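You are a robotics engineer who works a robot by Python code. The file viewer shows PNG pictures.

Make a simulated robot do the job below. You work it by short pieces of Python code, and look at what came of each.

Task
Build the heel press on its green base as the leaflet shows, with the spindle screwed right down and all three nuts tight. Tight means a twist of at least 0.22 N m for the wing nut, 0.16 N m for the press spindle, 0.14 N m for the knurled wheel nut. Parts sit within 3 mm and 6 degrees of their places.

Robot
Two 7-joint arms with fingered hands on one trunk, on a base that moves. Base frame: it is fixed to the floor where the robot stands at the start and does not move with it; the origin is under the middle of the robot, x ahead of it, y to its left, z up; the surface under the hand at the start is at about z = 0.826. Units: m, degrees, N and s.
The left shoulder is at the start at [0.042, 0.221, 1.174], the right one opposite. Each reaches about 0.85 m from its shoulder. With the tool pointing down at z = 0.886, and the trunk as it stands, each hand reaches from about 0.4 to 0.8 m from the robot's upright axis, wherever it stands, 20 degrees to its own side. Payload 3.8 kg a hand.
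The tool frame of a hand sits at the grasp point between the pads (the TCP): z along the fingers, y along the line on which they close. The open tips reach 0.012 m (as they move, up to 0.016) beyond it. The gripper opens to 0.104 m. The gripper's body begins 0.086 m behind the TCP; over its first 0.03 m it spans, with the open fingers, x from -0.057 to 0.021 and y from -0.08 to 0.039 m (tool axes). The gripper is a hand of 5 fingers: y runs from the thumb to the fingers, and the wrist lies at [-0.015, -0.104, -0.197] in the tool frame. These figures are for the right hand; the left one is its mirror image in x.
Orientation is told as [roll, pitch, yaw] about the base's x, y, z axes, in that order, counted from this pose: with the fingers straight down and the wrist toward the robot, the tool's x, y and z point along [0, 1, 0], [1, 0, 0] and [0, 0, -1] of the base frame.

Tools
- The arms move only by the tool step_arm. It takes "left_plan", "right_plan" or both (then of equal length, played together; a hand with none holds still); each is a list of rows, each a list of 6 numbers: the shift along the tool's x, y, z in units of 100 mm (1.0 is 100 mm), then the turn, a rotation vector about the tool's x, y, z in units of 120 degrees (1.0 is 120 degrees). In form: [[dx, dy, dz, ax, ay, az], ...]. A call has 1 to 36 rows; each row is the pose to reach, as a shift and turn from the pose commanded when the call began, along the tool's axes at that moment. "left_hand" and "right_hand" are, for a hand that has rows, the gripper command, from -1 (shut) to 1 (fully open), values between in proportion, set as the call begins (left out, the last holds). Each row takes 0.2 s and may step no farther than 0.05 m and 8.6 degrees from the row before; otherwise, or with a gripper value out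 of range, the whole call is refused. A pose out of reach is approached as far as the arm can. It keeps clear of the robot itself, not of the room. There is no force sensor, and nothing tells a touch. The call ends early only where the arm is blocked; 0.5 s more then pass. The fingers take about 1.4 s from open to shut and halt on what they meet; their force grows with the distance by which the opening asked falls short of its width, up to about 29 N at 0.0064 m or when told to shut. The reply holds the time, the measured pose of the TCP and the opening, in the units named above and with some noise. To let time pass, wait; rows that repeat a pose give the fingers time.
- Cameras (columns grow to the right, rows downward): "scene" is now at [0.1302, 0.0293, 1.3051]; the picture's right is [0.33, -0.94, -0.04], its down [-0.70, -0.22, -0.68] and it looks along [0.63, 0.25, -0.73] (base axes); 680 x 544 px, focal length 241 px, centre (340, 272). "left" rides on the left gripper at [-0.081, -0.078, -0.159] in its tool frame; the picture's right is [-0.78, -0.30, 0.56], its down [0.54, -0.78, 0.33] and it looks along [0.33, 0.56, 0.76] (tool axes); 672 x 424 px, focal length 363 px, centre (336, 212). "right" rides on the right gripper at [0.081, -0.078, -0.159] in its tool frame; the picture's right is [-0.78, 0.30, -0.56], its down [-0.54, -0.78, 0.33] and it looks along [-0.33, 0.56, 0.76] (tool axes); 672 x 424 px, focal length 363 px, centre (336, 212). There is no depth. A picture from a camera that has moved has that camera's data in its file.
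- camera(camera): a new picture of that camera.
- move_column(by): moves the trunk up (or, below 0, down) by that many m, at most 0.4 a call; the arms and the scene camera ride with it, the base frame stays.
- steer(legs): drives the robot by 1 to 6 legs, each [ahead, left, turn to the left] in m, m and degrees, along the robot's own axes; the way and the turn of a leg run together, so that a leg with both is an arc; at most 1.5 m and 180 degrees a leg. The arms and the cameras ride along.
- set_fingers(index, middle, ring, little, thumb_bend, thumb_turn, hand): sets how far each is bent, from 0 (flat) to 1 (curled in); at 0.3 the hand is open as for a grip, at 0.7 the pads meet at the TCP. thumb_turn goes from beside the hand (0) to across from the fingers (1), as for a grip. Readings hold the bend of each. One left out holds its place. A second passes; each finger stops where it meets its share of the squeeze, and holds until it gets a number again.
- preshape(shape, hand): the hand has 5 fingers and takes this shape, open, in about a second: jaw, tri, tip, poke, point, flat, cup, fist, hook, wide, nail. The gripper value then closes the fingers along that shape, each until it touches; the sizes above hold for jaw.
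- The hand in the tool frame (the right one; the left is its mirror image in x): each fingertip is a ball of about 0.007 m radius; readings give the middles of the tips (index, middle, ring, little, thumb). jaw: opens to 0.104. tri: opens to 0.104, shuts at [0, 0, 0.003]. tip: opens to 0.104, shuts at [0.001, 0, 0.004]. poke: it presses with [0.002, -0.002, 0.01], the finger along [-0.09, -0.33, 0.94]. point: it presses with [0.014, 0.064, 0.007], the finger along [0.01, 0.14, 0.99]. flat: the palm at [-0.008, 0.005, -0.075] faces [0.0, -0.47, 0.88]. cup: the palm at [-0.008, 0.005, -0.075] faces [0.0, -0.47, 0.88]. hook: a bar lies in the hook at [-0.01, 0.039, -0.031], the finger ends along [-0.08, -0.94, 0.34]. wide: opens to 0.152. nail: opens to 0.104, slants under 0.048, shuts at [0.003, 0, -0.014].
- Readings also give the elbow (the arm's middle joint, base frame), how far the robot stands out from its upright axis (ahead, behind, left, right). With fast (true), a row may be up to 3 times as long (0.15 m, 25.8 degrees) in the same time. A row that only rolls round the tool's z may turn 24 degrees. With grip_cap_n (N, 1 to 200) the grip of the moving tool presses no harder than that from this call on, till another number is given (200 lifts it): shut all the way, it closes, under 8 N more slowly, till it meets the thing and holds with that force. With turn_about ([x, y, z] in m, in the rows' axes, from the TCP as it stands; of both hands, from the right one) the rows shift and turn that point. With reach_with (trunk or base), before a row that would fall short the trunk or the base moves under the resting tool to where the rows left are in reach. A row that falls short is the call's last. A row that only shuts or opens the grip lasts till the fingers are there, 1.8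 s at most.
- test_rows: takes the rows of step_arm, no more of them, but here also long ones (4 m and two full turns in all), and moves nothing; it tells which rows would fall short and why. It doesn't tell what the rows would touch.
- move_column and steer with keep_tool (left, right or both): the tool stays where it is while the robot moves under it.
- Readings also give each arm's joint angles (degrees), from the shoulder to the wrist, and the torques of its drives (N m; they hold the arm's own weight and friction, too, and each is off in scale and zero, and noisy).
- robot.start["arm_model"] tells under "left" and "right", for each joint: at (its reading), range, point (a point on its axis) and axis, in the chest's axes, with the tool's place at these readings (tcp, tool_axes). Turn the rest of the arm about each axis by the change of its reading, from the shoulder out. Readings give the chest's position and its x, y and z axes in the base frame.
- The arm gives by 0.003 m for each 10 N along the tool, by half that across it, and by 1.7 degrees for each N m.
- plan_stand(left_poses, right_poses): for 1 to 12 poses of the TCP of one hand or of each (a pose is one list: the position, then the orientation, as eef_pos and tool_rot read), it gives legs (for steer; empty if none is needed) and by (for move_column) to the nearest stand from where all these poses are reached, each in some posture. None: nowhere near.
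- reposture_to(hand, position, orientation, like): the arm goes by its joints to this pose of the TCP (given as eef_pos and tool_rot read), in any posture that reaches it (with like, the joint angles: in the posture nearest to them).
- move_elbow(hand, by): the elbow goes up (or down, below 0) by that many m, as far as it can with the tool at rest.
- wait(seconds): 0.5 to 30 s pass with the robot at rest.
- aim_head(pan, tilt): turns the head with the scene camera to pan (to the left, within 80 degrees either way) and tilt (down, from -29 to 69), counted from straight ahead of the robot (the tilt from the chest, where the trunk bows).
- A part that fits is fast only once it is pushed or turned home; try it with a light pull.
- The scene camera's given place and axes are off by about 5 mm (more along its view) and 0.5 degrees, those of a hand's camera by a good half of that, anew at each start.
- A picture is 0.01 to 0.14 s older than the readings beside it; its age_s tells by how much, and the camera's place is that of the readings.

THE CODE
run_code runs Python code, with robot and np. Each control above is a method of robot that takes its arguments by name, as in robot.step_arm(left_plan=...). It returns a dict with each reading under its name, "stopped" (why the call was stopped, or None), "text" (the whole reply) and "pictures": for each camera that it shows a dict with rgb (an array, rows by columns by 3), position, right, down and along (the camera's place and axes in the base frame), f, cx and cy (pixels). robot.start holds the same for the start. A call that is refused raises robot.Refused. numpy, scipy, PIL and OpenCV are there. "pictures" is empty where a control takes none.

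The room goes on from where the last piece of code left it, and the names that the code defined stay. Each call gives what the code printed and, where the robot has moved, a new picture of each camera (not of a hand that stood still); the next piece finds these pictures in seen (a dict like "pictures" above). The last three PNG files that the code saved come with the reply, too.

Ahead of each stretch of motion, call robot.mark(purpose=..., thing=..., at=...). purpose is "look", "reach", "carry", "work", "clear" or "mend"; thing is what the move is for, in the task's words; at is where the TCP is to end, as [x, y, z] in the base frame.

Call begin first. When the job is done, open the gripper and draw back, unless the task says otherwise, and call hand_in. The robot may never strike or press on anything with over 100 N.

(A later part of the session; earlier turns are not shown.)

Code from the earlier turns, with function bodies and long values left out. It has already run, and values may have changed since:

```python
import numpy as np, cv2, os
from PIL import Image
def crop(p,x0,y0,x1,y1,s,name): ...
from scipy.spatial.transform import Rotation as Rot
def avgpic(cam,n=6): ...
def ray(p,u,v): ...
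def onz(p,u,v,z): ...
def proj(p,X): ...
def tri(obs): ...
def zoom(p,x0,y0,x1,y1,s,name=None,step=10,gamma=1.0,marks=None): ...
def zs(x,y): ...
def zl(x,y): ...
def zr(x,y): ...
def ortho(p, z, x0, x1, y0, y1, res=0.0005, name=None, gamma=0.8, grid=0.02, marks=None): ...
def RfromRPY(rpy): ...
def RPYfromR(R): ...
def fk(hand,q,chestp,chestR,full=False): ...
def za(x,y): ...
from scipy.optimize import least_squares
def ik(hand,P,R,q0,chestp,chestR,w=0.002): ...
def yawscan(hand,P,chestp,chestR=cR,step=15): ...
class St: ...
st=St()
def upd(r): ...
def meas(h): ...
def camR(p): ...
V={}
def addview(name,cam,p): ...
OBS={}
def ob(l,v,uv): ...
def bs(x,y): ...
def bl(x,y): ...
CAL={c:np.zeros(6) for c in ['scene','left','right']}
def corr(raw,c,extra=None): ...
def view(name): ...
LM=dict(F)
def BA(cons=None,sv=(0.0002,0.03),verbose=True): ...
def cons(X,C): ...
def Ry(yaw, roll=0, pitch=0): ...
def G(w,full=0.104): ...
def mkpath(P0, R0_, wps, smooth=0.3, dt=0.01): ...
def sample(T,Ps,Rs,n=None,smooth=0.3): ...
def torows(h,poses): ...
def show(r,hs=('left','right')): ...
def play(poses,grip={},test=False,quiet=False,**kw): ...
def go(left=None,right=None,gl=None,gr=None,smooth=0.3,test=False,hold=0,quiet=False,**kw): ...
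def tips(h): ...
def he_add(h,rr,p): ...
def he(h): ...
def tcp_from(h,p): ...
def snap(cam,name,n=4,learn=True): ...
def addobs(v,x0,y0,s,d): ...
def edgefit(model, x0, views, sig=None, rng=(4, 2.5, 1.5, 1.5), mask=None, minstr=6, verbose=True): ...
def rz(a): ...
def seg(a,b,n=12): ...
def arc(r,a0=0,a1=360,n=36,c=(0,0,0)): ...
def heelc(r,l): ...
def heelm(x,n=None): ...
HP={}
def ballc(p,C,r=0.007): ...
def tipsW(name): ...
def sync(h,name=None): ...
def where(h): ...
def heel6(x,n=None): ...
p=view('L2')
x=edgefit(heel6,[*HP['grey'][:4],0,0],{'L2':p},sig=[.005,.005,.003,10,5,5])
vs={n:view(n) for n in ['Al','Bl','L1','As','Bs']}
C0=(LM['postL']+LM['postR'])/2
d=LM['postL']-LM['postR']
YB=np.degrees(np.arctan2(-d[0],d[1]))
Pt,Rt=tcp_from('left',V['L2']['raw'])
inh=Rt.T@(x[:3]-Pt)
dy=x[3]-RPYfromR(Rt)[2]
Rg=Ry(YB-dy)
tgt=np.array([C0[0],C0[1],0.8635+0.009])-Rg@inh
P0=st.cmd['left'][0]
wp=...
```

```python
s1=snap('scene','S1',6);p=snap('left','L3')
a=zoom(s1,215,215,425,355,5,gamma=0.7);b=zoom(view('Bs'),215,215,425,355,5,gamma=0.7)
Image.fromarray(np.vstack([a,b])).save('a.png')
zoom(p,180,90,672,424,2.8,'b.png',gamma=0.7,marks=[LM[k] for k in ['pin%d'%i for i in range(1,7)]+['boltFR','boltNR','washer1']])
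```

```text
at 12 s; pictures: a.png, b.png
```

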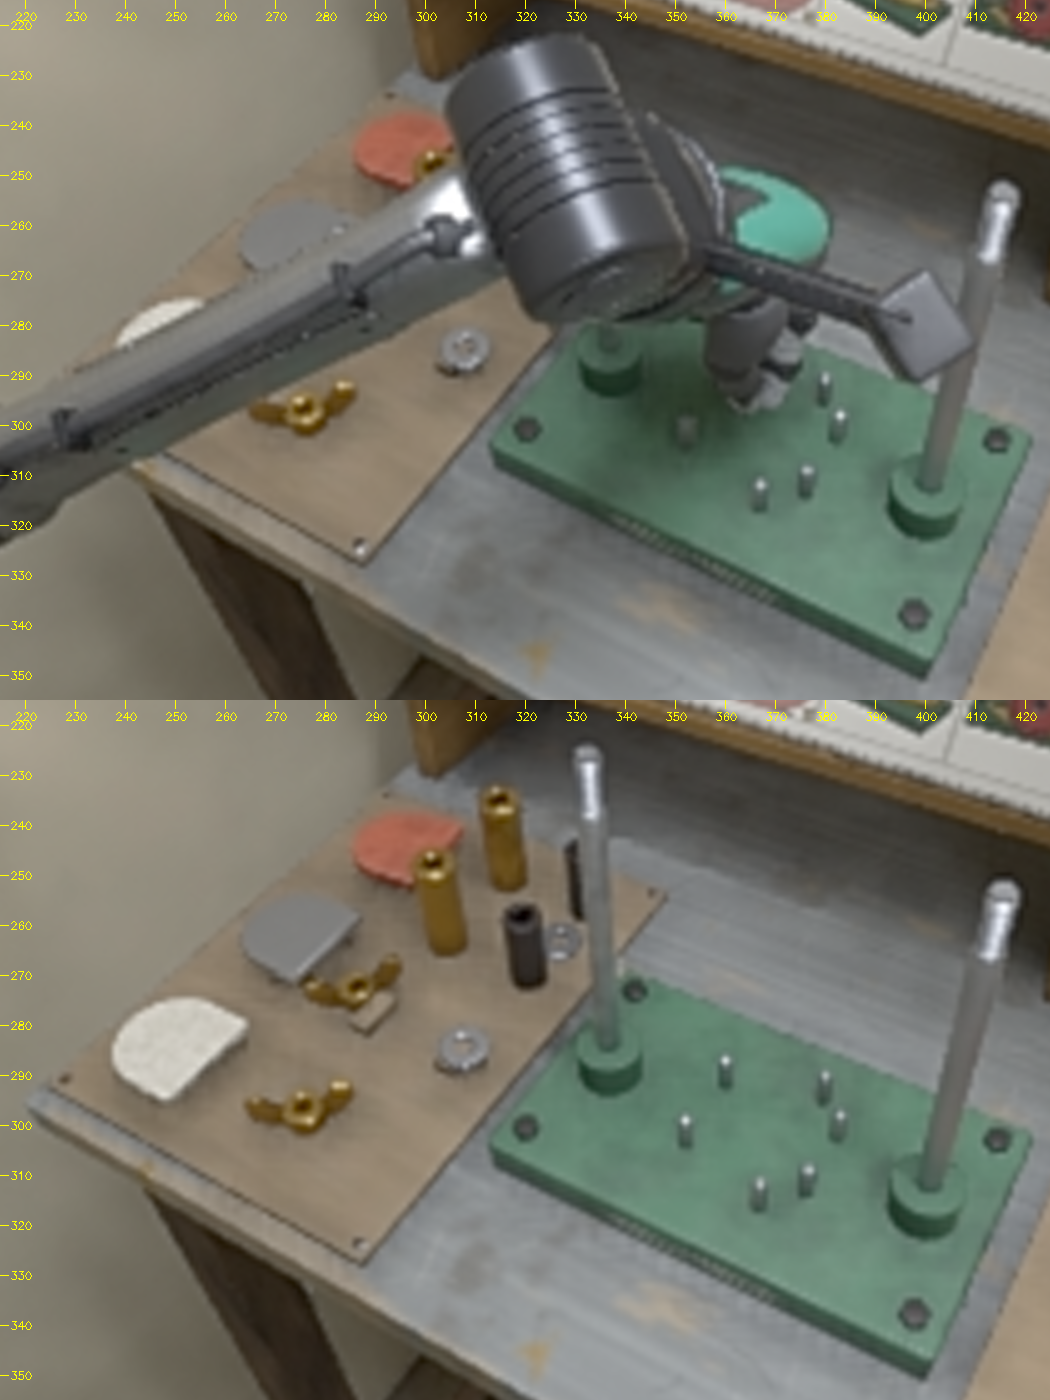

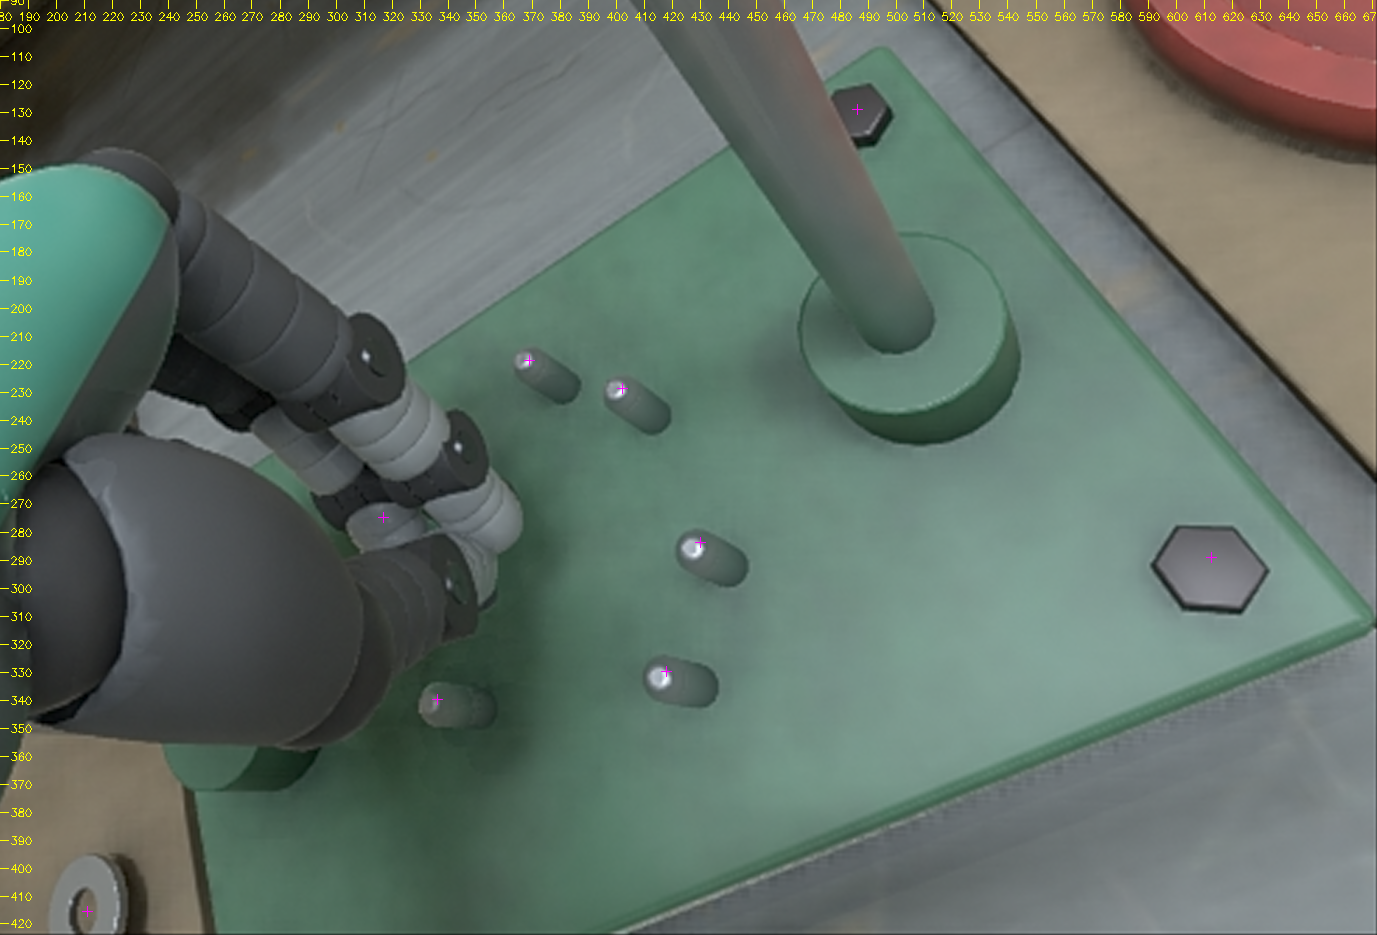

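```python
addobs('L3',180,90,2.8,dict(pin6=(524,360),pin5=(616,389),pin4=(692,547),pin3=(658,677),pin2=(430,704),boltNR=(1210,568),boltFR=(855,114)))
V['L3']['sig']=0.5
BA(cons,sv=(0.0004,0.06))
for k in ['postL','postR','scrL1','brass1','brass2','black2','wing1','pin1']: print(k,np.round(LM[k],4))
vs={n:view(n) for n in ['Al','Bl','L1','As','Bs']}
for k in HP: HP[k]=edgefit(heelm,HP[k],vs,sig=[.01,.01,.003,10,.002,.002])
st.cmd['left']=(st.cmd['left'][0]+[-0.0006,0.0013,0.0006],st.cmd['left'][1])
P0=st.cmd['left'][0];Rg=Ry(3.4)
robot.mark(purpose='mend',thing='grey heel plate',at=[0.496,0.486,0.842])
r=go(left=[(P0+[-0.005,0,0.015],None,0.1),([0.44,0.197,0.905],Rg,0.2),([0.415,0.24,0.915],Rg,0.2),([0.42,0.34,0.92],Rg,0.2),([0.492,0.48,0.91],Rg,0.2),([0.496,0.486,0.895],Rg,0.12),([0.496,0.486,0.865],Rg,0.1)],gl=G(0.074));tips('left');where('left')
```

```text
scene [-3.3  1.9  0.3] [ 0.2  -0.03 -0.05]
left [-0.2 -1.5  2.8] [0.21 0.36 0.06]
right [ 1.   1.3 -2. ] [-0.13 -0.23 -0.16]
As 46 rms 0.30 [] [ 0.09  0.01 -0.23] [0.01 0.   0.  ]
Bs 46 rms 0.27 [] [-0.12  0.    0.24] [-0.   -0.01 -0.  ]
Al 28 rms 0.30 [('postL', np.float64(1.0))] [ 0.01 -0.24 -0.05] [0.02 0.03 0.01]
Bl 22 rms 0.21 [] [0.15 0.17 0.17] [-0.   -0.    0.02]
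Ar 23 rms 0.15 [] [-0.08 -0.08 -0.15] [ 0.01 -0.06 -0.01]
Br 8 rms 0.15 [] [0.12 0.13 0.08] [-0.02  0.04 -0.  ]
L1 14 rms 0.27 [] [-0.08  0.55 -0.19] [-0.04  0.01  0.  ]
L2 6 rms 0.34 [] [-0.3  -0.35 -0.04] [ 0.04 -0.01  0.02]
L3 7 rms 0.32 [] [ 0.2  -0.14  0.2 ] [ 0.    0.   -0.04]
postL [0.5065 0.2723 1.0349]
postR [0.5162 0.113  1.035 ]
scrL1 [0.3625 0.5142 0.8305]
brass1 [0.6051 0.4128 0.8899]
brass2 [0.5451 0.4093 0.8899]
black2 [0.548  0.3544 0.8763]
wing1 [0.4854 0.4217 0.8421]
pin1 [0.53   0.2207 0.8646]
fit [0.4979 0.4812 0.8429 3.4484 0.0286 0.0268] n {'Al': 88, 'Bl': 88, 'L1': 88, 'As': 77, 'Bs': 75} med 0.13
fit [0.4047 0.4759 0.8434 3.271  0.029  0.0272] n {'Al': 88, 'Bl': 88, 'L1': 24, 'As': 88, 'Bs': 88} med 0.12
fit [0.5848 0.4767 0.8459 9.3338 0.0289 0.0262] n {'Al': 88, 'Bl': 88, 'L1': 84, 'As': 88, 'Bs': 88} med 0.13
t=13.6 stopped=None
 left pos [0.4293 0.2188 0.9107] rot [0.1, 0.1, 3.5] w 0.0733 err(mm) [ -66.7 -267.2   45.7] (deg) [0.1 0.1 0.1]
   q [21.6, 53.4, -30.1, 143.8, 31.5, -86.7, 46.6] tq [8.14, 4.45, 5.56, 3.43, -0.31, 0.38, 0.01] elbow [0.0951, 0.4397, 1.003]
 TEXT: ['left hand out of reach, approached as far as the arm can: row 4 (row 4: joint 4 at its end (1 is at the shoulder); short by 0.004 m and 0.0 degrees)', "left joints allow a turn about the tool's z of: [230.0, -30.0]"]
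left tri w 0.0733 bend [0.42, 0.42, 0.95, 0.96, 0.42, 0.99] tips [[-0.0087, 0.0428, 0.0042], [0.0085, 0.0441, 0.0047], [0.0247, -0.0069, -0.0559], [0.0361, -0.0083, -0.0614], [0.0001, -0.045, 0.003]]
left at [0.43   0.2187 0.9101] [-0.06 -0.02  3.44] err [ -66.  -267.3   45.1] [-0.06 -0.02  0.04]
at 14 s; pictures: scene, left
```

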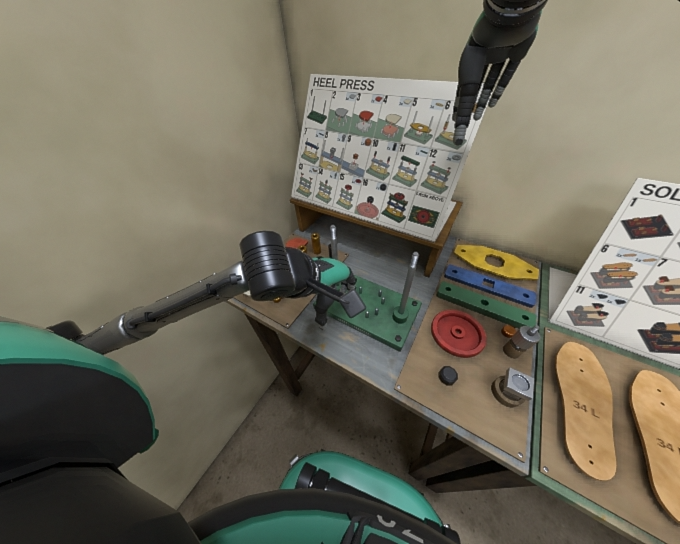

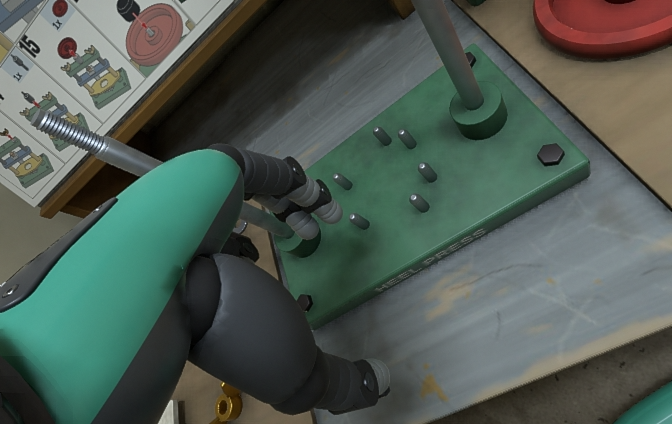

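```python
_go=go
def go(left=None,right=None,check=True,**kw):
    if check and not kw.get('test'):
        k2={k:v for k,v in kw.items() if k in('smooth','hold')}
        pl={h:mkpath(*st.cmd[h],w) for h,w in [('left',left),('right',right)] if w}
        sm=kw.get('smooth',0.3)
        n=max(max(1,int(np.ceil((p[0][-1]+sm)/0.2-1e-6))) for p in pl.values())
        t=robot.test_rows(**{h+'_plan':torows(h,sample(*p,n=n,smooth=sm)) for h,p in pl.items()})
        if 'every row is in reach' not in t['text']: raise RuntimeError(t['text'])
    r=_go(left=left,right=right,**kw)
    if not kw.get('test') and ('out of reach' in r['text'] or r['stopped']):
        for h,w in [('left',left),('right',right)]:
            if w: sync(h)
        raise RuntimeError('short: %s'%r['stopped'])
    return r
p=snap('left','L4');sync('left','L4')
r=go(left=[([0.427,0.255,0.908],Ry(0),0.2),([0.423,0.33,0.915],Rg,0.2),([0.492,0.48,0.912],Rg,0.2),([0.496,0.486,0.895],Rg,0.12),([0.496,0.486,0.865],Rg,0.1)]);tips('left');where('left')
zoom(view('L4'),0,0,672,424,2,'a.png',gamma=0.7,step=20,marks=[LM[k] for k in ['pin%d'%i for i in range(1,7)]+['boltFR','boltNR','boltNL','postL','wing2']])
```

```text
sync left [ -66.1 -267.3   45.2] [-0.03  0.    0.05]
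t=16.9 stopped=None
 left pos [0.4958 0.4865 0.8654] rot [0.0, 0.2, 3.5] w 0.0733 err(mm) [-0.2  0.5  0.4] (deg) [-0.   0.2  0.1]
   q [17.6, 68.0, -15.0, 101.2, 65.0, -54.7, 5.8] tq [9.89, 10.0, 8.35, 2.21, 0.13, 0.58, -0.01] elbow [0.063, 0.4752, 1.0655]
 TEXT: ["left joints allow a turn about the tool's z of: [160.0, -100.0]"]
left tri w 0.0733 bend [0.42, 0.42, 0.95, 0.96, 0.42, 0.99] tips [[-0.0087, 0.0428, 0.0042], [0.0085, 0.0441, 0.0047], [0.0247, -0.0069, -0.0559], [0.0361, -0.0083, -0.0614], [0.0001, -0.045, 0.003]]
left at [0.4954 0.4868 0.8635] [-0.09  0.12  3.51] err [-0.6  0.8 -1.5] [-0.1   0.12  0.11]
at 17 s; pictures: scene, left, a.png
```

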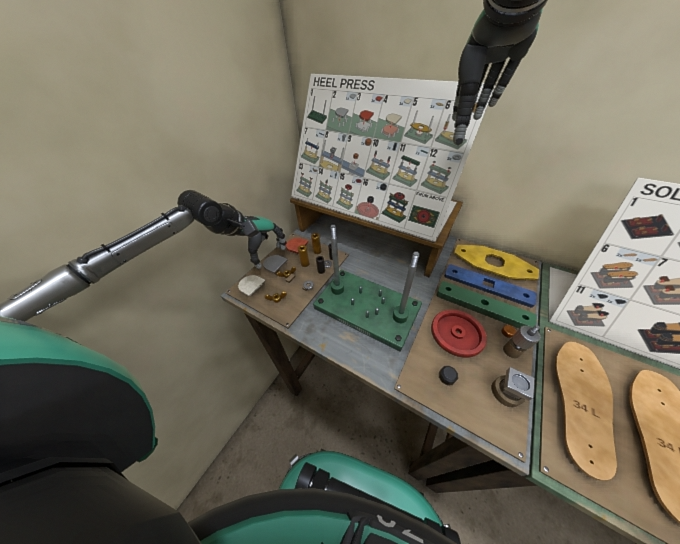

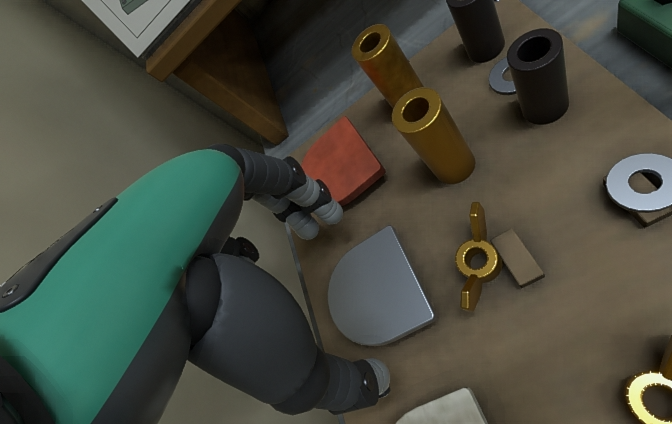

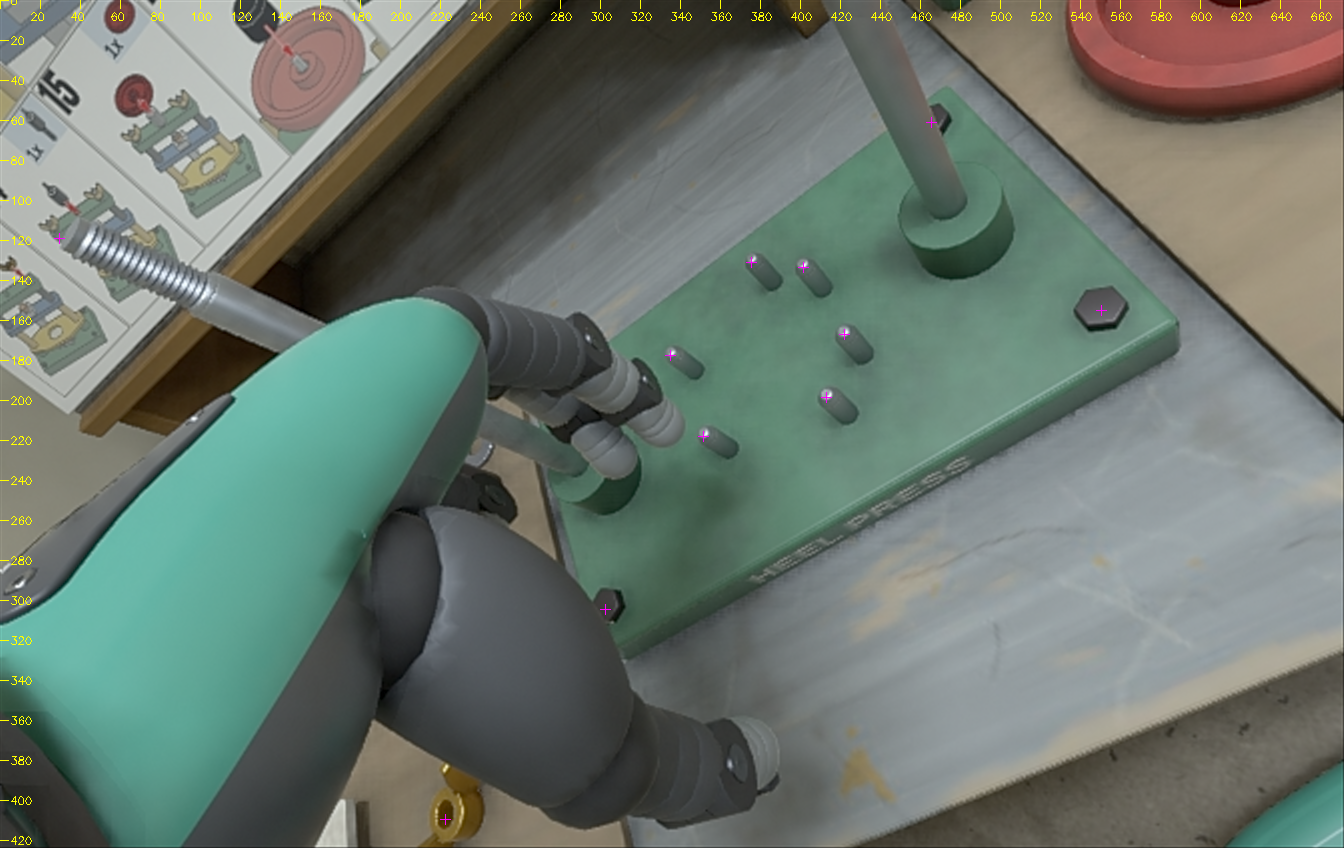

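```python
p=snap('left','L5');sync('left','L5')
x=edgefit(heel6,[0.4962,0.4815,0.8425,3.2,0,0],{'L5':p},sig=[.005,.005,.002,10,3,3])
gp=x[:3]+rz(x[3])@[0.0008,0.0045,0];gp[2]=x[2]-0.0008;print(gp)
robot.mark(purpose='reach',thing='grey heel plate',at=list(gp))
r=go(left=[(gp,Ry(x[3]),0.05)]);where('left')
r=go(left=[(gp,None,0.06)],gl=-1,grip_cap_n=10,smooth=0.1);tips('left');where('left')
p=snap('left','L6')
x=edgefit(heel6,x,{'L6':p},sig=[.005,.005,.002,10,5,5])
zoom(p,280,160,480,400,4,'a.png',gamma=0.7,marks=heel6(x)+[ballc(p,c) for c in tipsW('L6')])
```

```text
sync left [-0.6  0.8 -1.2] [-0.08  0.13  0.11]
fit [0.494  0.4807 0.8408 3.4694 0.0139 0.6271] n {'L5': 88} med 0.12
[0.49453435 0.48519821 0.84004131]
t=18.1 stopped=None
 left pos [0.4949 0.4857 0.8413] rot [-0.1, 0.2, 3.4] w 0.0733 err(mm) [0.4 0.5 1.3] (deg) [-0.1  0.2 -0.1]
   q [16.3, 66.5, -16.0, 99.9, 63.3, -52.3, 5.3] tq [10.58, 9.7, 8.4, 2.04, 0.03, 0.62, 0.15] elbow [0.0611, 0.4723, 1.0557]
 TEXT: ["left joints allow a turn about the tool's z of: [160.0, -100.0]"]
left at [0.4957 0.4859 0.8421] [-0.1   0.07  3.54] err [1.1 0.7 2. ] [-0.1   0.07  0.07]
t=19.8 stopped=None
 left pos [0.4954 0.4864 0.8418] rot [-0.1, 0.1, 3.4] w 0.0510 err(mm) [0.9 1.2 1.8] (deg) [-0.1  0.1 -0.1]
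   q [16.5, 66.3, -16.2, 99.9, 63.1, -52.4, 5.3] tq [10.36, 9.92, 8.64, 2.65, 0.11, 0.56, 0.04] elbow [0.0612, 0.4721, 1.0532]
 TEXT: ["left joints allow a turn about the tool's z of: [160.0, -100.0]"]
left tri w 0.051 bend [0.49, 0.51, 0.98, 0.99, 0.51, 1.0] tips [[-0.0086, 0.0341, 0.0043], [0.0089, 0.0321, 0.0046], [0.0246, -0.0072, -0.0602], [0.0352, -0.0074, -0.0658], [0.0007, -0.0341, 0.0031]]
left at [0.4953 0.4859 0.8419] [-0.08  0.16  3.6 ] err [0.8 0.7 1.8] [-0.09  0.15  0.13]
fit [0.4948 0.4809 0.8423 3.1999 0.3105 0.3651] n {'L6': 86} med 0.13
at 20 s; pictures: scene, left, a.png
```

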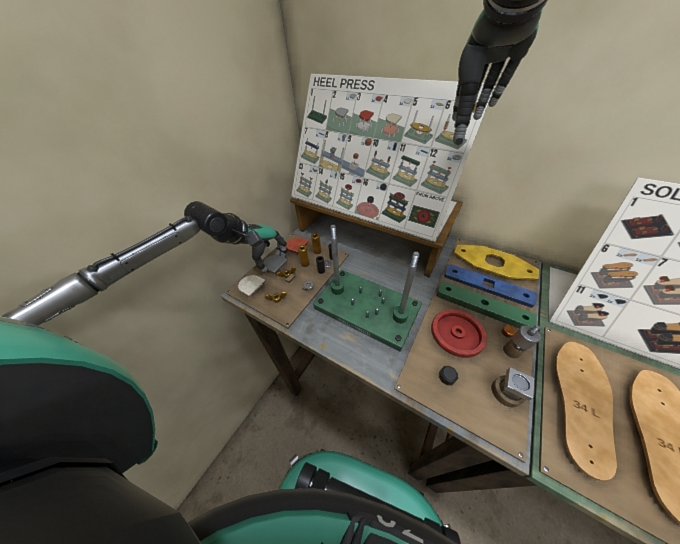

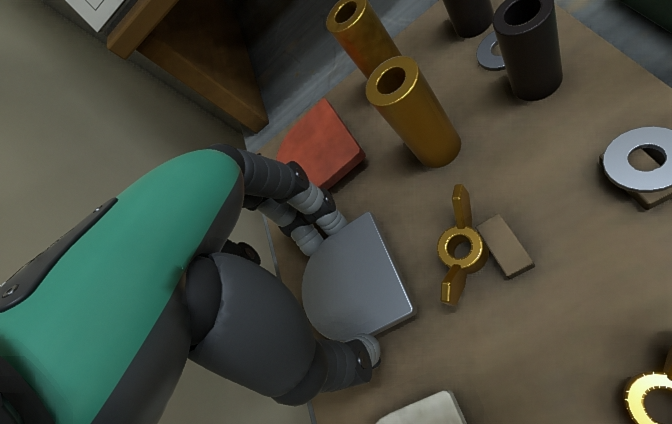

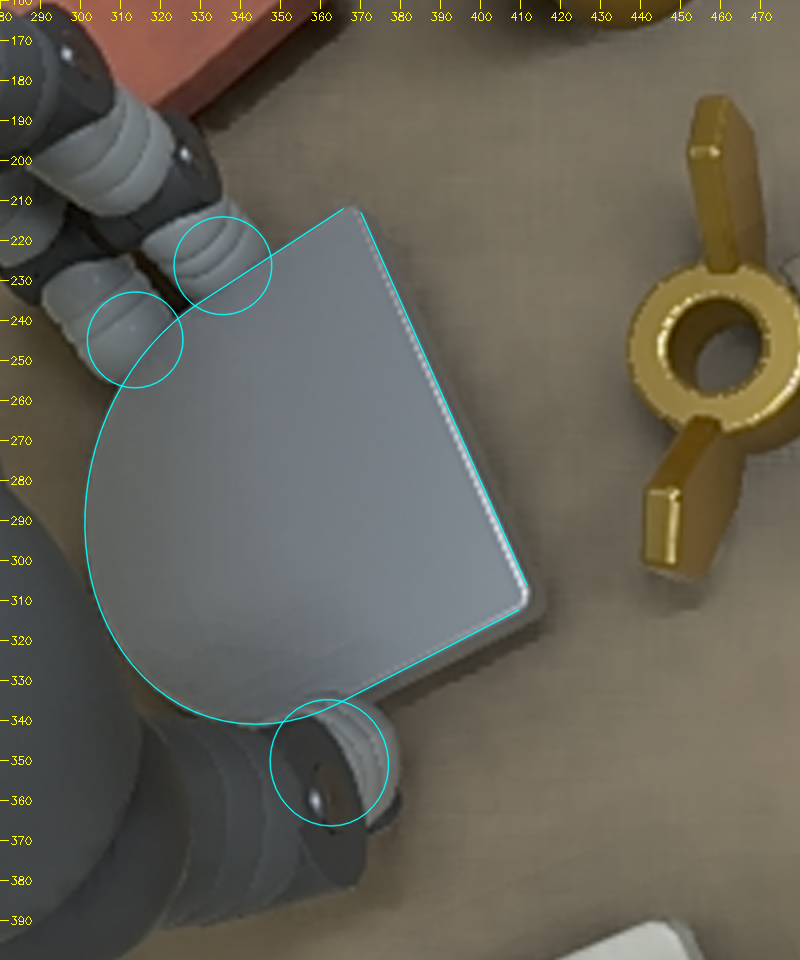

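```python
Pt,Rt=tcp_from('left',V['L6']['raw'])
inh=Rt.T@(x[:3]-Pt);dy=x[3]-RPYfromR(Rt)[2];print(inh,dy)
C0=(LM['postL']+LM['postR'])/2;d=LM['postL']-LM['postR'];YB=np.degrees(np.arctan2(-d[0],d[1]))
Rg=Ry(YB-dy);tgt=np.array([C0[0],C0[1],0.8645+0.009])-Rg@inh;print(tgt)
P0=st.cmd['left'][0]
robot.mark(purpose='carry',thing='grey heel plate',at=[tgt[0],tgt[1],0.857])
r=go(left=[(P0+[0,0,0.022],None,0.05)]);tips('left')
def heelpath(tgt,Rg): return [(st.cmd['left'][0]+[-0.02,-0.01,0.05],Rg,0.15),([0.425,0.34,0.912],Rg,0.2),([0.429,0.255,0.905],Ry(0),0.18),([0.44,0.205,0.90],Rg,0.15),([0.47,tgt[1],0.895],Rg,0.12),(tgt+[0,0,0.012],Rg,0.1),(tgt,Rg,0.05)]
if st.r['left_width']>0.045:
    r=go(left=heelpath(tgt,Rg));tips('left');where('left')
```

```text
[-0.005001   -0.00083808 -0.00046465] -0.3713174169152538
[0.51185035 0.19770415 0.87303535]
t=20.9 stopped=None
 left pos [0.4953 0.4858 0.8633] rot [-0.1, 0.1, 3.4] w 0.0509 err(mm) [0.8 0.6 1.3] (deg) [-0.1  0.1 -0.1]
   q [17.1, 68.2, -14.8, 101.5, 64.8, -54.4, 6.0] tq [10.7, 10.7, 8.87, 2.3, 0.07, 0.73, 0.03] elbow [0.0603, 0.4775, 1.0653]
 TEXT: ["left joints allow a turn about the tool's z of: [160.0, -100.0]"]
left tri w 0.0509 bend [0.49, 0.51, 1.0, 1.0, 0.51, 1.0] tips [[-0.0086, 0.0341, 0.0043], [0.0089, 0.0321, 0.0046], [0.025, -0.005, -0.0652], [0.037, -0.0064, -0.0687], [0.0002, -0.0326, 0.002]]
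t=24.8 stopped=None
 left pos [0.511  0.1981 0.8738] rot [0.0, 0.0, 3.8] w 0.0508 err(mm) [-0.9  0.4  0.8] (deg) [ 0.  0. -0.]
   q [32.4, 38.9, -41.0, 125.0, 24.4, -84.5, 42.1] tq [11.27, 2.57, 6.87, 4.37, -0.48, 0.65, 0.01] elbow [0.1619, 0.3967, 0.9663]
 TEXT: ["left joints allow a turn about the tool's z of: [220.0, -40.0]"]
left tri w 0.0508 bend [0.49, 0.51, 1.0, 1.0, 0.51, 1.0] tips [[-0.0086, 0.0341, 0.0043], [0.0089, 0.0321, 0.0046], [0.025, -0.005, -0.0652], [0.037, -0.0064, -0.0687], [0.0002, -0.0326, 0.002]]
left at [0.5127 0.1987 0.874 ] [ 0.1  -0.03  3.79] err [0.8 1.  0.9] [ 0.11 -0.02 -0.05]
at 25 s; pictures: scene, left
```

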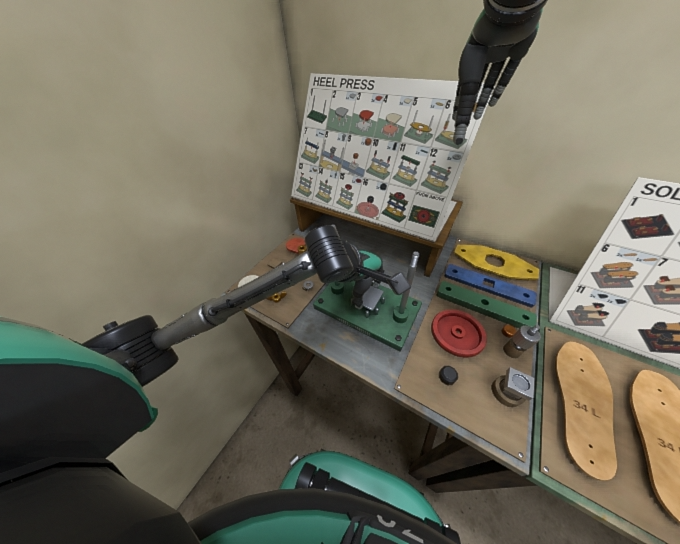

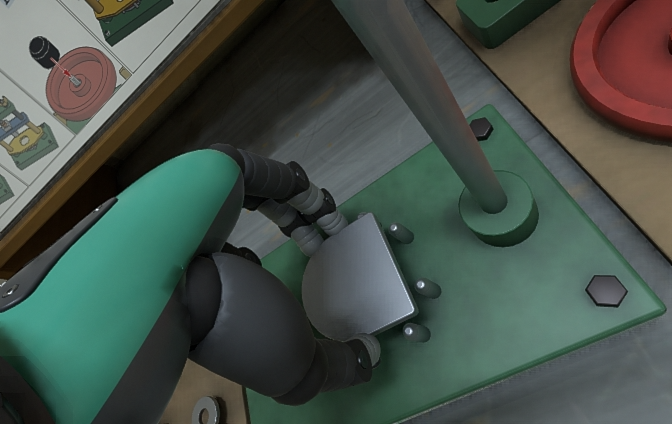

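```python
def blob(p,X,rad=4,sign=1,thr=0.5):
    uv=proj(p,X);g=np.asarray(p['rgb'],np.float32).mean(2)*sign
    for it in range(3):
        Y,Xx=np.mgrid[int(uv[1])-rad-1:int(uv[1])+rad+2,int(uv[0])-rad-1:int(uv[0])+rad+2]
        Y=np.clip(Y,0,g.shape[0]-1);Xx=np.clip(Xx,0,g.shape[1]-1)
        m=(Xx-uv[0])**2+(Y-uv[1])**2<=rad**2;v=g[Y,Xx];lo,hi=np.percentile(v[m],20),v[m].max()
        w=np.clip((v-lo)/(hi-lo)-thr,0,0.25)*m;uv=np.array([(w*Xx).sum(),(w*Y).sum()])/w.sum()
    return uv
def resect(name,sv=(0.0006,0.08),sig=0.4):
    ks=[k for k in OBS if name in OBS[k] and k in LM];X=np.array([LM[k] for k in ks]);U=np.array([OBS[k][name] for k in ks])
    f=lambda d:np.r_[((proj(corr(V[name]['raw'],CAL[V[name]['cam']],d),X)-U)/sig).ravel(),d[:3]/sv[0],d[3:]/np.radians(sv[1])]
    s=least_squares(f,np.zeros(6),x_scale=1e-3,loss='soft_l1');V[name]['d']=s.x
    print('resect',name,np.round(s.x[:3]*1000,2),np.round(np.degrees(s.x[3:]),2),dict(zip(ks,np.round(s.fun[:2*len(ks)].reshape(-1,2)*sig,1).tolist())))
    return view(name)
def tcpv(name):
    # TCP consistent with the refined view
    return tcp_from(V[name]['cam'],corr(V[name]['raw'],V[name].get('d',np.zeros(6))))
def pinobs(name,ids):
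    p=view(name)
    for i in ids: ob('pin%d'%i,name,blob(p,LM['pin%d'%i],5))
pinobs('L4',range(1,7));resect('L4')
p=snap('left','L7');pinobs('L7',[3,4,5]);ob('boltNR','L7',blob(p,LM['boltNR'],24,-1,0.2)) if False else None
p=resect('L7')
Pt,Rt=tcpv('L7');x0=Pt+Rt@inh
x=edgefit(heel6,[*x0,YB,0,0],{'L7':p},sig=[.003,.003,.001,10,3,3])
def pinc(z): return [arc(0.0035,c=(*LM['pin%d'%i][:2],z),n=16) for i in range(1,7)]
print('offset',np.round(rz(YB).T@(x[:3]-C0)*1000,1),x[3]-YB)
zoom(p,280,170,480,400,4.5,'a.png',gamma=0.7,marks=heel6(x)+[LM['pin%d'%i] for i in range(1,7)]+pinc(0.847))
```

```text
resect L4 [-0.52  0.58 -0.04] [-0.04 -0.03  0.  ] {'pin1': [-0.1, -0.1], 'pin2': [-0.1, 0.5], 'pin3': [-0.5, 0.1], 'pin4': [0.2, -0.6], 'pin5': [0.2, -0.0], 'pin6': [-0.0, 0.3]}
resect L7 [ 0.13  0.3  -0.22] [-0.02  0.01  0.01] {'pin3': [-0.4, 0.3], 'pin4': [0.2, -0.3], 'pin5': [0.2, 0.0]}
fit [0.5117 0.1933 0.874  3.217  2.1654 0.5168] n {'L7': 86} med 0.12
offset [   0.4    0.6 -161. ] -0.2497816528614516
at 25 s; pictures: a.png
```

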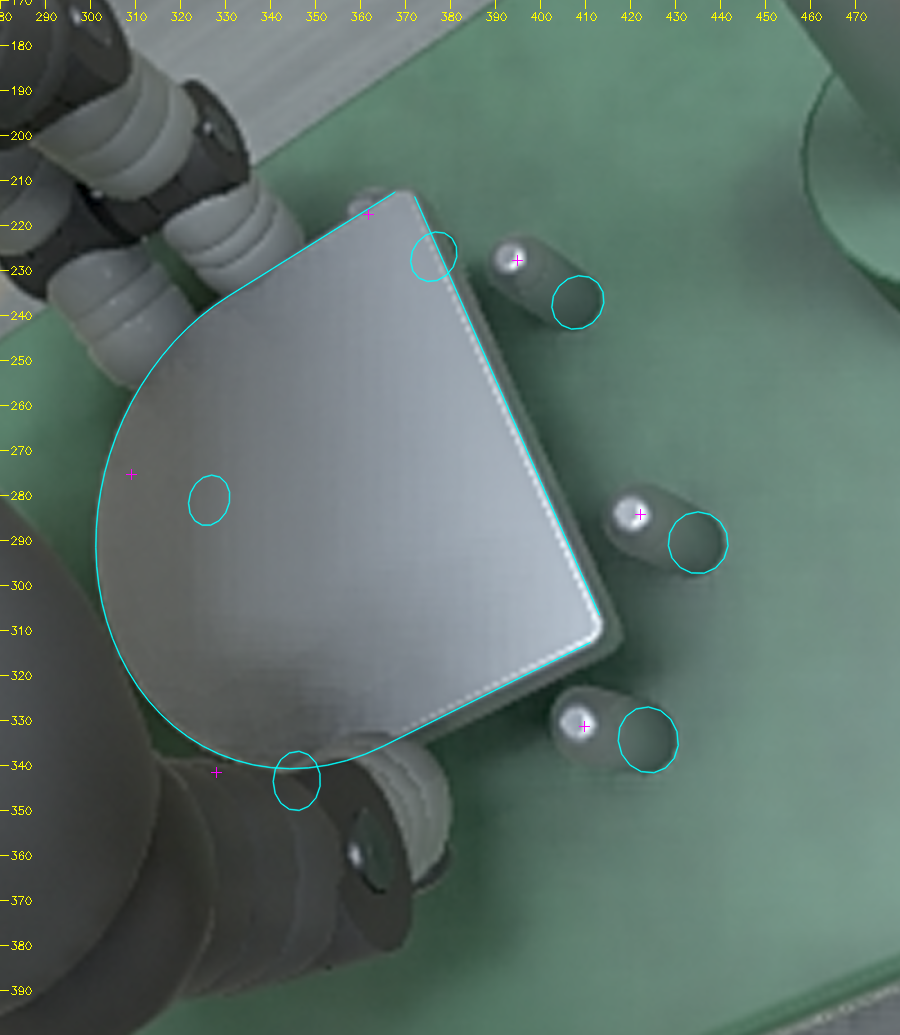

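```python
for i in (3,4,5): print(OBS['pin%d'%i]['L7'],proj(view('L7'),LM['pin%d'%i]),OBS['pin%d'%i].get('L3'),proj(view('L3'),LM['pin%d'%i]))
print(np.round(p['rgb'][278:290,414:428].mean(2)).astype(int))
```

```text
[410.22356697 331.02410259] [409.86509085 331.34625059] [415.         331.78571429] [415.24350215 331.78142324]
[421.98268913 284.49967612] [422.1688766  284.19786039] [427.14285714 285.35714286] [427.39005802 285.30019075]
[394.79048423 227.70448931] [394.947401   227.74956945] [400.         228.92857143] [400.12558975 229.26103652]
[[ 59  63  64  65  72  71  67  66  66  65  64  64  69  79]
 [ 56  61  62  66  68  66  66  67  65  65  66  65  63  64]
 [ 52  55  63  64  72  82  86  86  75  65  66  66  66  64]
 [ 49  54  62  73  98 128 139 129 111  81  66  67  67  67]
 [ 45  53  63  94 165 164 160 159 185 135  77  67  68  67]
 [ 46  52  71 133 163 159 154 160 245 214 106  67  70  69]
 [ 47  50  75 151 162 158 152 153 243 234 140  74  71  70]
 [ 44  50  64 113 161 160 149 167 250 236 138  75  72  71]
 [ 42  50  53  84 142 162 169 248 224 178  95  71  72  70]
 [ 44  55  45  63  96 118 153 178 143  82  65  71  71  69]
 [ 32  57  46  44  57  70  88  88  76  62  66  68  68  68]
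 [ 31  45  51  46  51  51  53  57  60  63  67  66  66  64]]
at 25 s; pictures: none, as the robot has not moved
```

```python
def pinobs(name,ids):
    p=view(name)
    for i in ids: ob('pin%d'%i,name,blob(p,LM['pin%d'%i],5,thr=0.17))
pinobs('L4',range(1,7));resect('L4');pinobs('L7',[3,4,5]);p=resect('L7')
Pt,Rt=tcpv('L7');x0=Pt+Rt@inh
x=edgefit(heel6,[*x0,YB,0,0],{'L7':p},sig=[.003,.003,.001,10,3,3])
print('offset',np.round(rz(YB).T@(x[:3]-C0)*1000,1),x[3]-YB,Pt)
def bossm(x,n=None): return [arc(x[3],c=(x[0],x[1],x[2]),n=48),arc(x[3],150,300,c=(x[0],x[1],x[4]),n=24)]
b=edgefit(bossm,[*LM['postR'][:2],0.865,0.016,0.847],{n:view(n) for n in['L3','L4','L7','Ar','Bs','As']},sig=[.003,.003,.004,.003,.004])
zoom(p,380,140,580,300,4.5,'a.png',gamma=0.7,marks=bossm(b)+[LM['pin%d'%i] for i in range(1,7)]+pinc(b[4]))
```

```text
resect L4 [-0.14  0.88 -0.32] [-0.05 -0.02 -0.01] {'pin1': [-0.4, 0.0], 'pin2': [-0.1, 0.2], 'pin3': [0.3, 0.1], 'pin4': [0.2, -0.3], 'pin5': [-0.0, 0.1], 'pin6': [-0.1, 0.1]}
resect L7 [ 0.71  0.44 -0.33] [-0.03  0.03 -0.  ] {'pin3': [-0.1, 0.2], 'pin4': [0.3, -0.3], 'pin5': [-0.1, 0.1]}
fit [0.5114 0.1929 0.8736 3.2437 2.1879 0.5238] n {'L7': 86} med 0.12
offset [   0.     0.2 -161.3] -0.22309401170555665 [0.51169387 0.19816003 0.87358481]
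fit [0.5158 0.1129 0.8676 0.0157 0.8472] n {'L3': 60, 'L4': 56, 'L7': 61, 'Ar': 67, 'Bs': 60, 'As': 56} med 0.33
at 25 s; pictures: a.png
```

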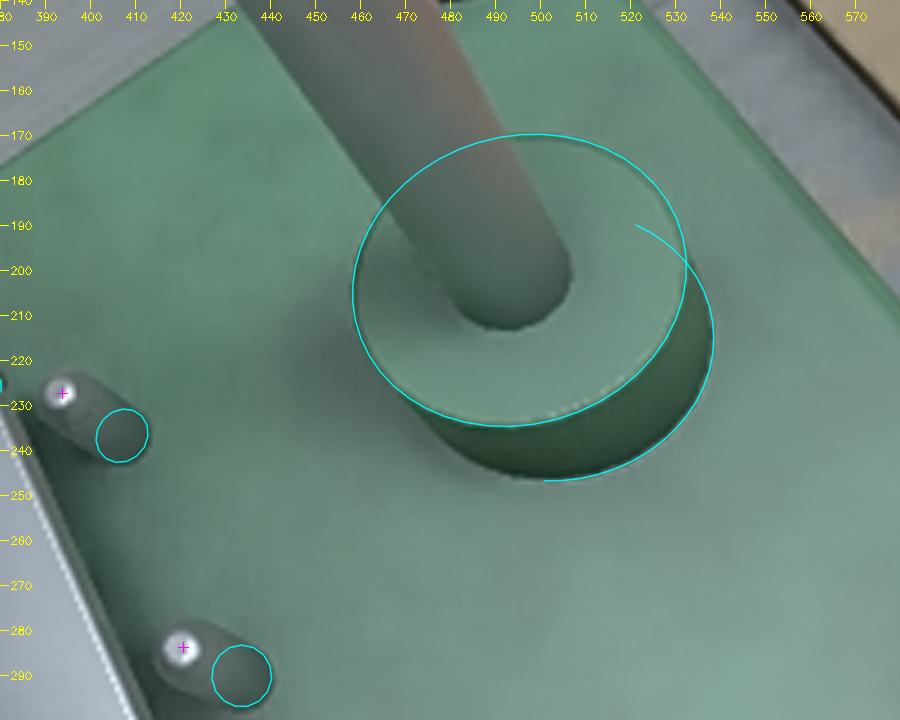

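```python
def rel(h,d,v=0.05,R=None,**kw):
    return go(**{h:[(st.cmd[h][0]+np.array(d),R,v)]},**kw)
def still(h,g,**kw):
    return play({h:[st.cmd[h]]},{h:g},**kw)
r=rel('left',[0,-0.0002,-0.0145],0.03);tips('left')
robot.mark(purpose='clear',thing='grey heel plate',at=list(st.cmd['left'][0]+[0,0,0.03]))
r=still('left',G(0.074),quiet=True)
r=rel('left',[0,0,0.03],0.1)
p=snap('left','L8');pinobs('L8',[3,4,5]);p=resect('L8')
x=edgefit(heel6,[C0[0],C0[1],0.851,YB,0,0],{'L8':p},sig=[.003,.003,.003,10,3,3])
zoom(p,280,170,480,400,4,'a.png',gamma=0.7,marks=heel6(x))
```

```text
t=26.0 stopped=None
 left pos [0.5128 0.1986 0.8601] rot [0.0, 0.0, 3.8] w 0.0503 err(mm) [0.9 1.1 1.6] (deg) [ 0.  0. -0.]
   q [31.1, 39.0, -41.7, 124.0, 23.0, -82.4, 42.1] tq [10.9, 2.54, 6.88, 5.16, -0.46, 0.58, 0.16] elbow [0.1549, 0.3979, 0.9685]
 TEXT: ["left joints allow a turn about the tool's z of: [220.0, -50.0]"]
left tri w 0.0503 bend [0.49, 0.51, 1.0, 1.0, 0.51, 1.0] tips [[-0.0086, 0.0341, 0.0043], [0.0089, 0.0321, 0.0046], [0.025, -0.005, -0.0652], [0.037, -0.0064, -0.0687], [0.0002, -0.0326, 0.002]]
t=28.5 stopped=None
 left pos [0.5122 0.199  0.8906] rot [0.0, -0.1, 3.8] w 0.0758 err(mm) [0.3 1.5 2.1] (deg) [ 0.  -0.1 -0. ]
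   q [33.8, 38.6, -39.8, 125.9, 26.0, -86.9, 41.6] tq [10.91, 2.11, 5.96, 3.91, -0.5, 0.44, 0.08] elbow [0.166, 0.3999, 0.971]
 TEXT: ["left joints allow a turn about the tool's z of: [220.0, -40.0]"]
resect L8 [ 0.86  0.6  -0.03] [-0.03  0.04  0.01] {'pin3': [-0.2, 0.0], 'pin4': [0.2, -0.2], 'pin5': [0.2, 0.5]}
fit [0.5115 0.193  0.8501 4.7511 0.241  0.3129] n {'L8': 88} med 0.13
at 29 s; pictures: scene, left, a.png
```

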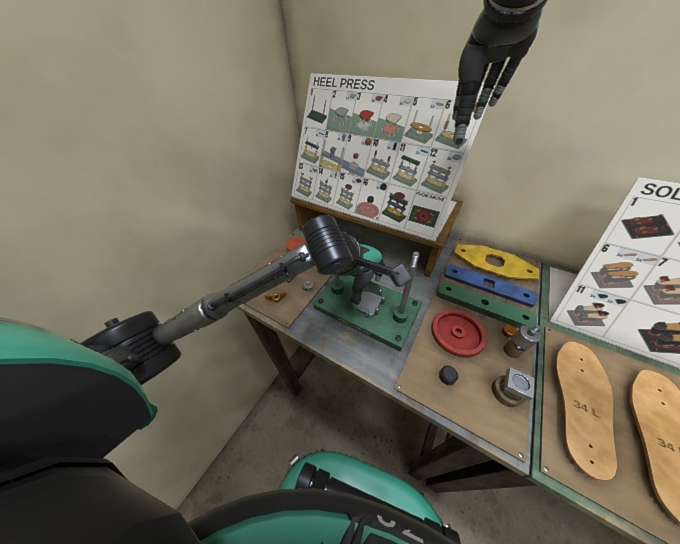

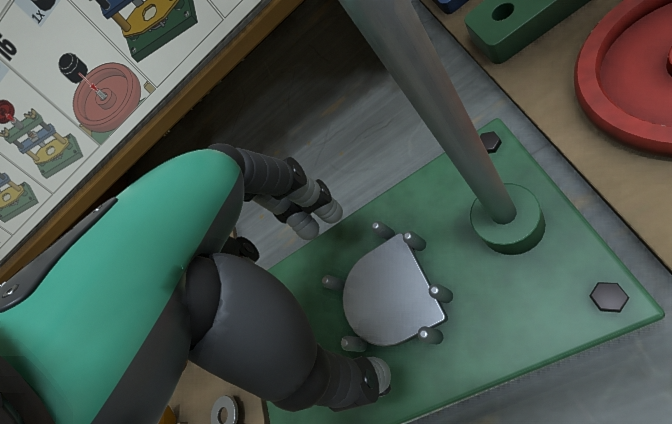

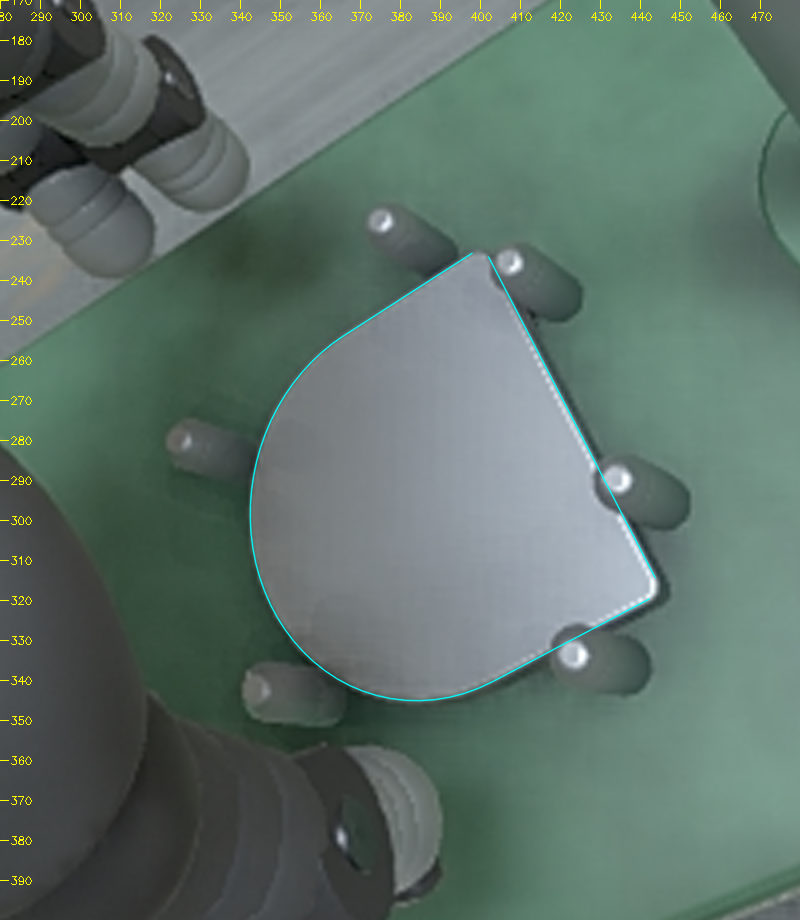

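```python
def heelback(Rg): return [([0.47,0.199,0.897],Ry(YB),0.15),([0.44,0.205,0.90],Ry(YB),0.15),([0.429,0.255,0.905],Ry(0),0.18),([0.425,0.34,0.912],Ry(YB),0.2)]
x=HP['red'];gp=x[:3]+rz(x[3])@[0.0008,0.0045,0];Rg=Ry(x[3])
robot.mark(purpose='reach',thing='red heel',at=list(gp))
r=go(left=heelback(Rg)+[([0.48,0.46,0.907],Rg,0.2),([0.55,0.48,0.878],Rg,0.15),(gp+[0,0,0.021],Rg,0.08)])
p=snap('left','L9');sync('left','L9')
def heelfit(name,x0,r=0.0289,l=0.0265,sig=[.004,.004,.0015,10,3,3]):
    def m(x,n=None):
        R=Rot.from_euler('xyz',[x[4],x[5],x[3]],degrees=True).as_matrix()
        return [c@R.T+x[:3] for c in heelc(r,l)]
    x=edgefit(m,x0,{name:view(name)},sig=sig);return x,m(x)
x,m=heelfit('L9',[*HP['red'][:4],0,0],0.0289,0.0262)
zoom(p,280,170,480,400,4,'a.png',gamma=0.7,marks=m)
```

```text
t=32.0 stopped=None
 left pos [0.5852 0.4825 0.8698] rot [0.2, 0.1, 9.4] w 0.0758 err(mm) [0.4 1.2 2.9] (deg) [0.2 0.1 0.1]
   q [40.6, 50.2, -26.5, 85.5, 51.1, -63.6, 8.5] tq [13.02, 7.95, 8.0, 4.29, -0.06, 0.78, 0.13] elbow [0.1558, 0.4444, 1.0272]
 TEXT: ["left joints allow a turn about the tool's z of: [70.0, -130.0]"]
sync left [0.5 1.3 2.7] [ 0.09  0.09 -0.01]
fit [0.5848 0.4772 0.8451 9.7898 0.931  0.6309] n {'L9': 88} med 0.11
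at 32 s; pictures: scene, left, a.png
```

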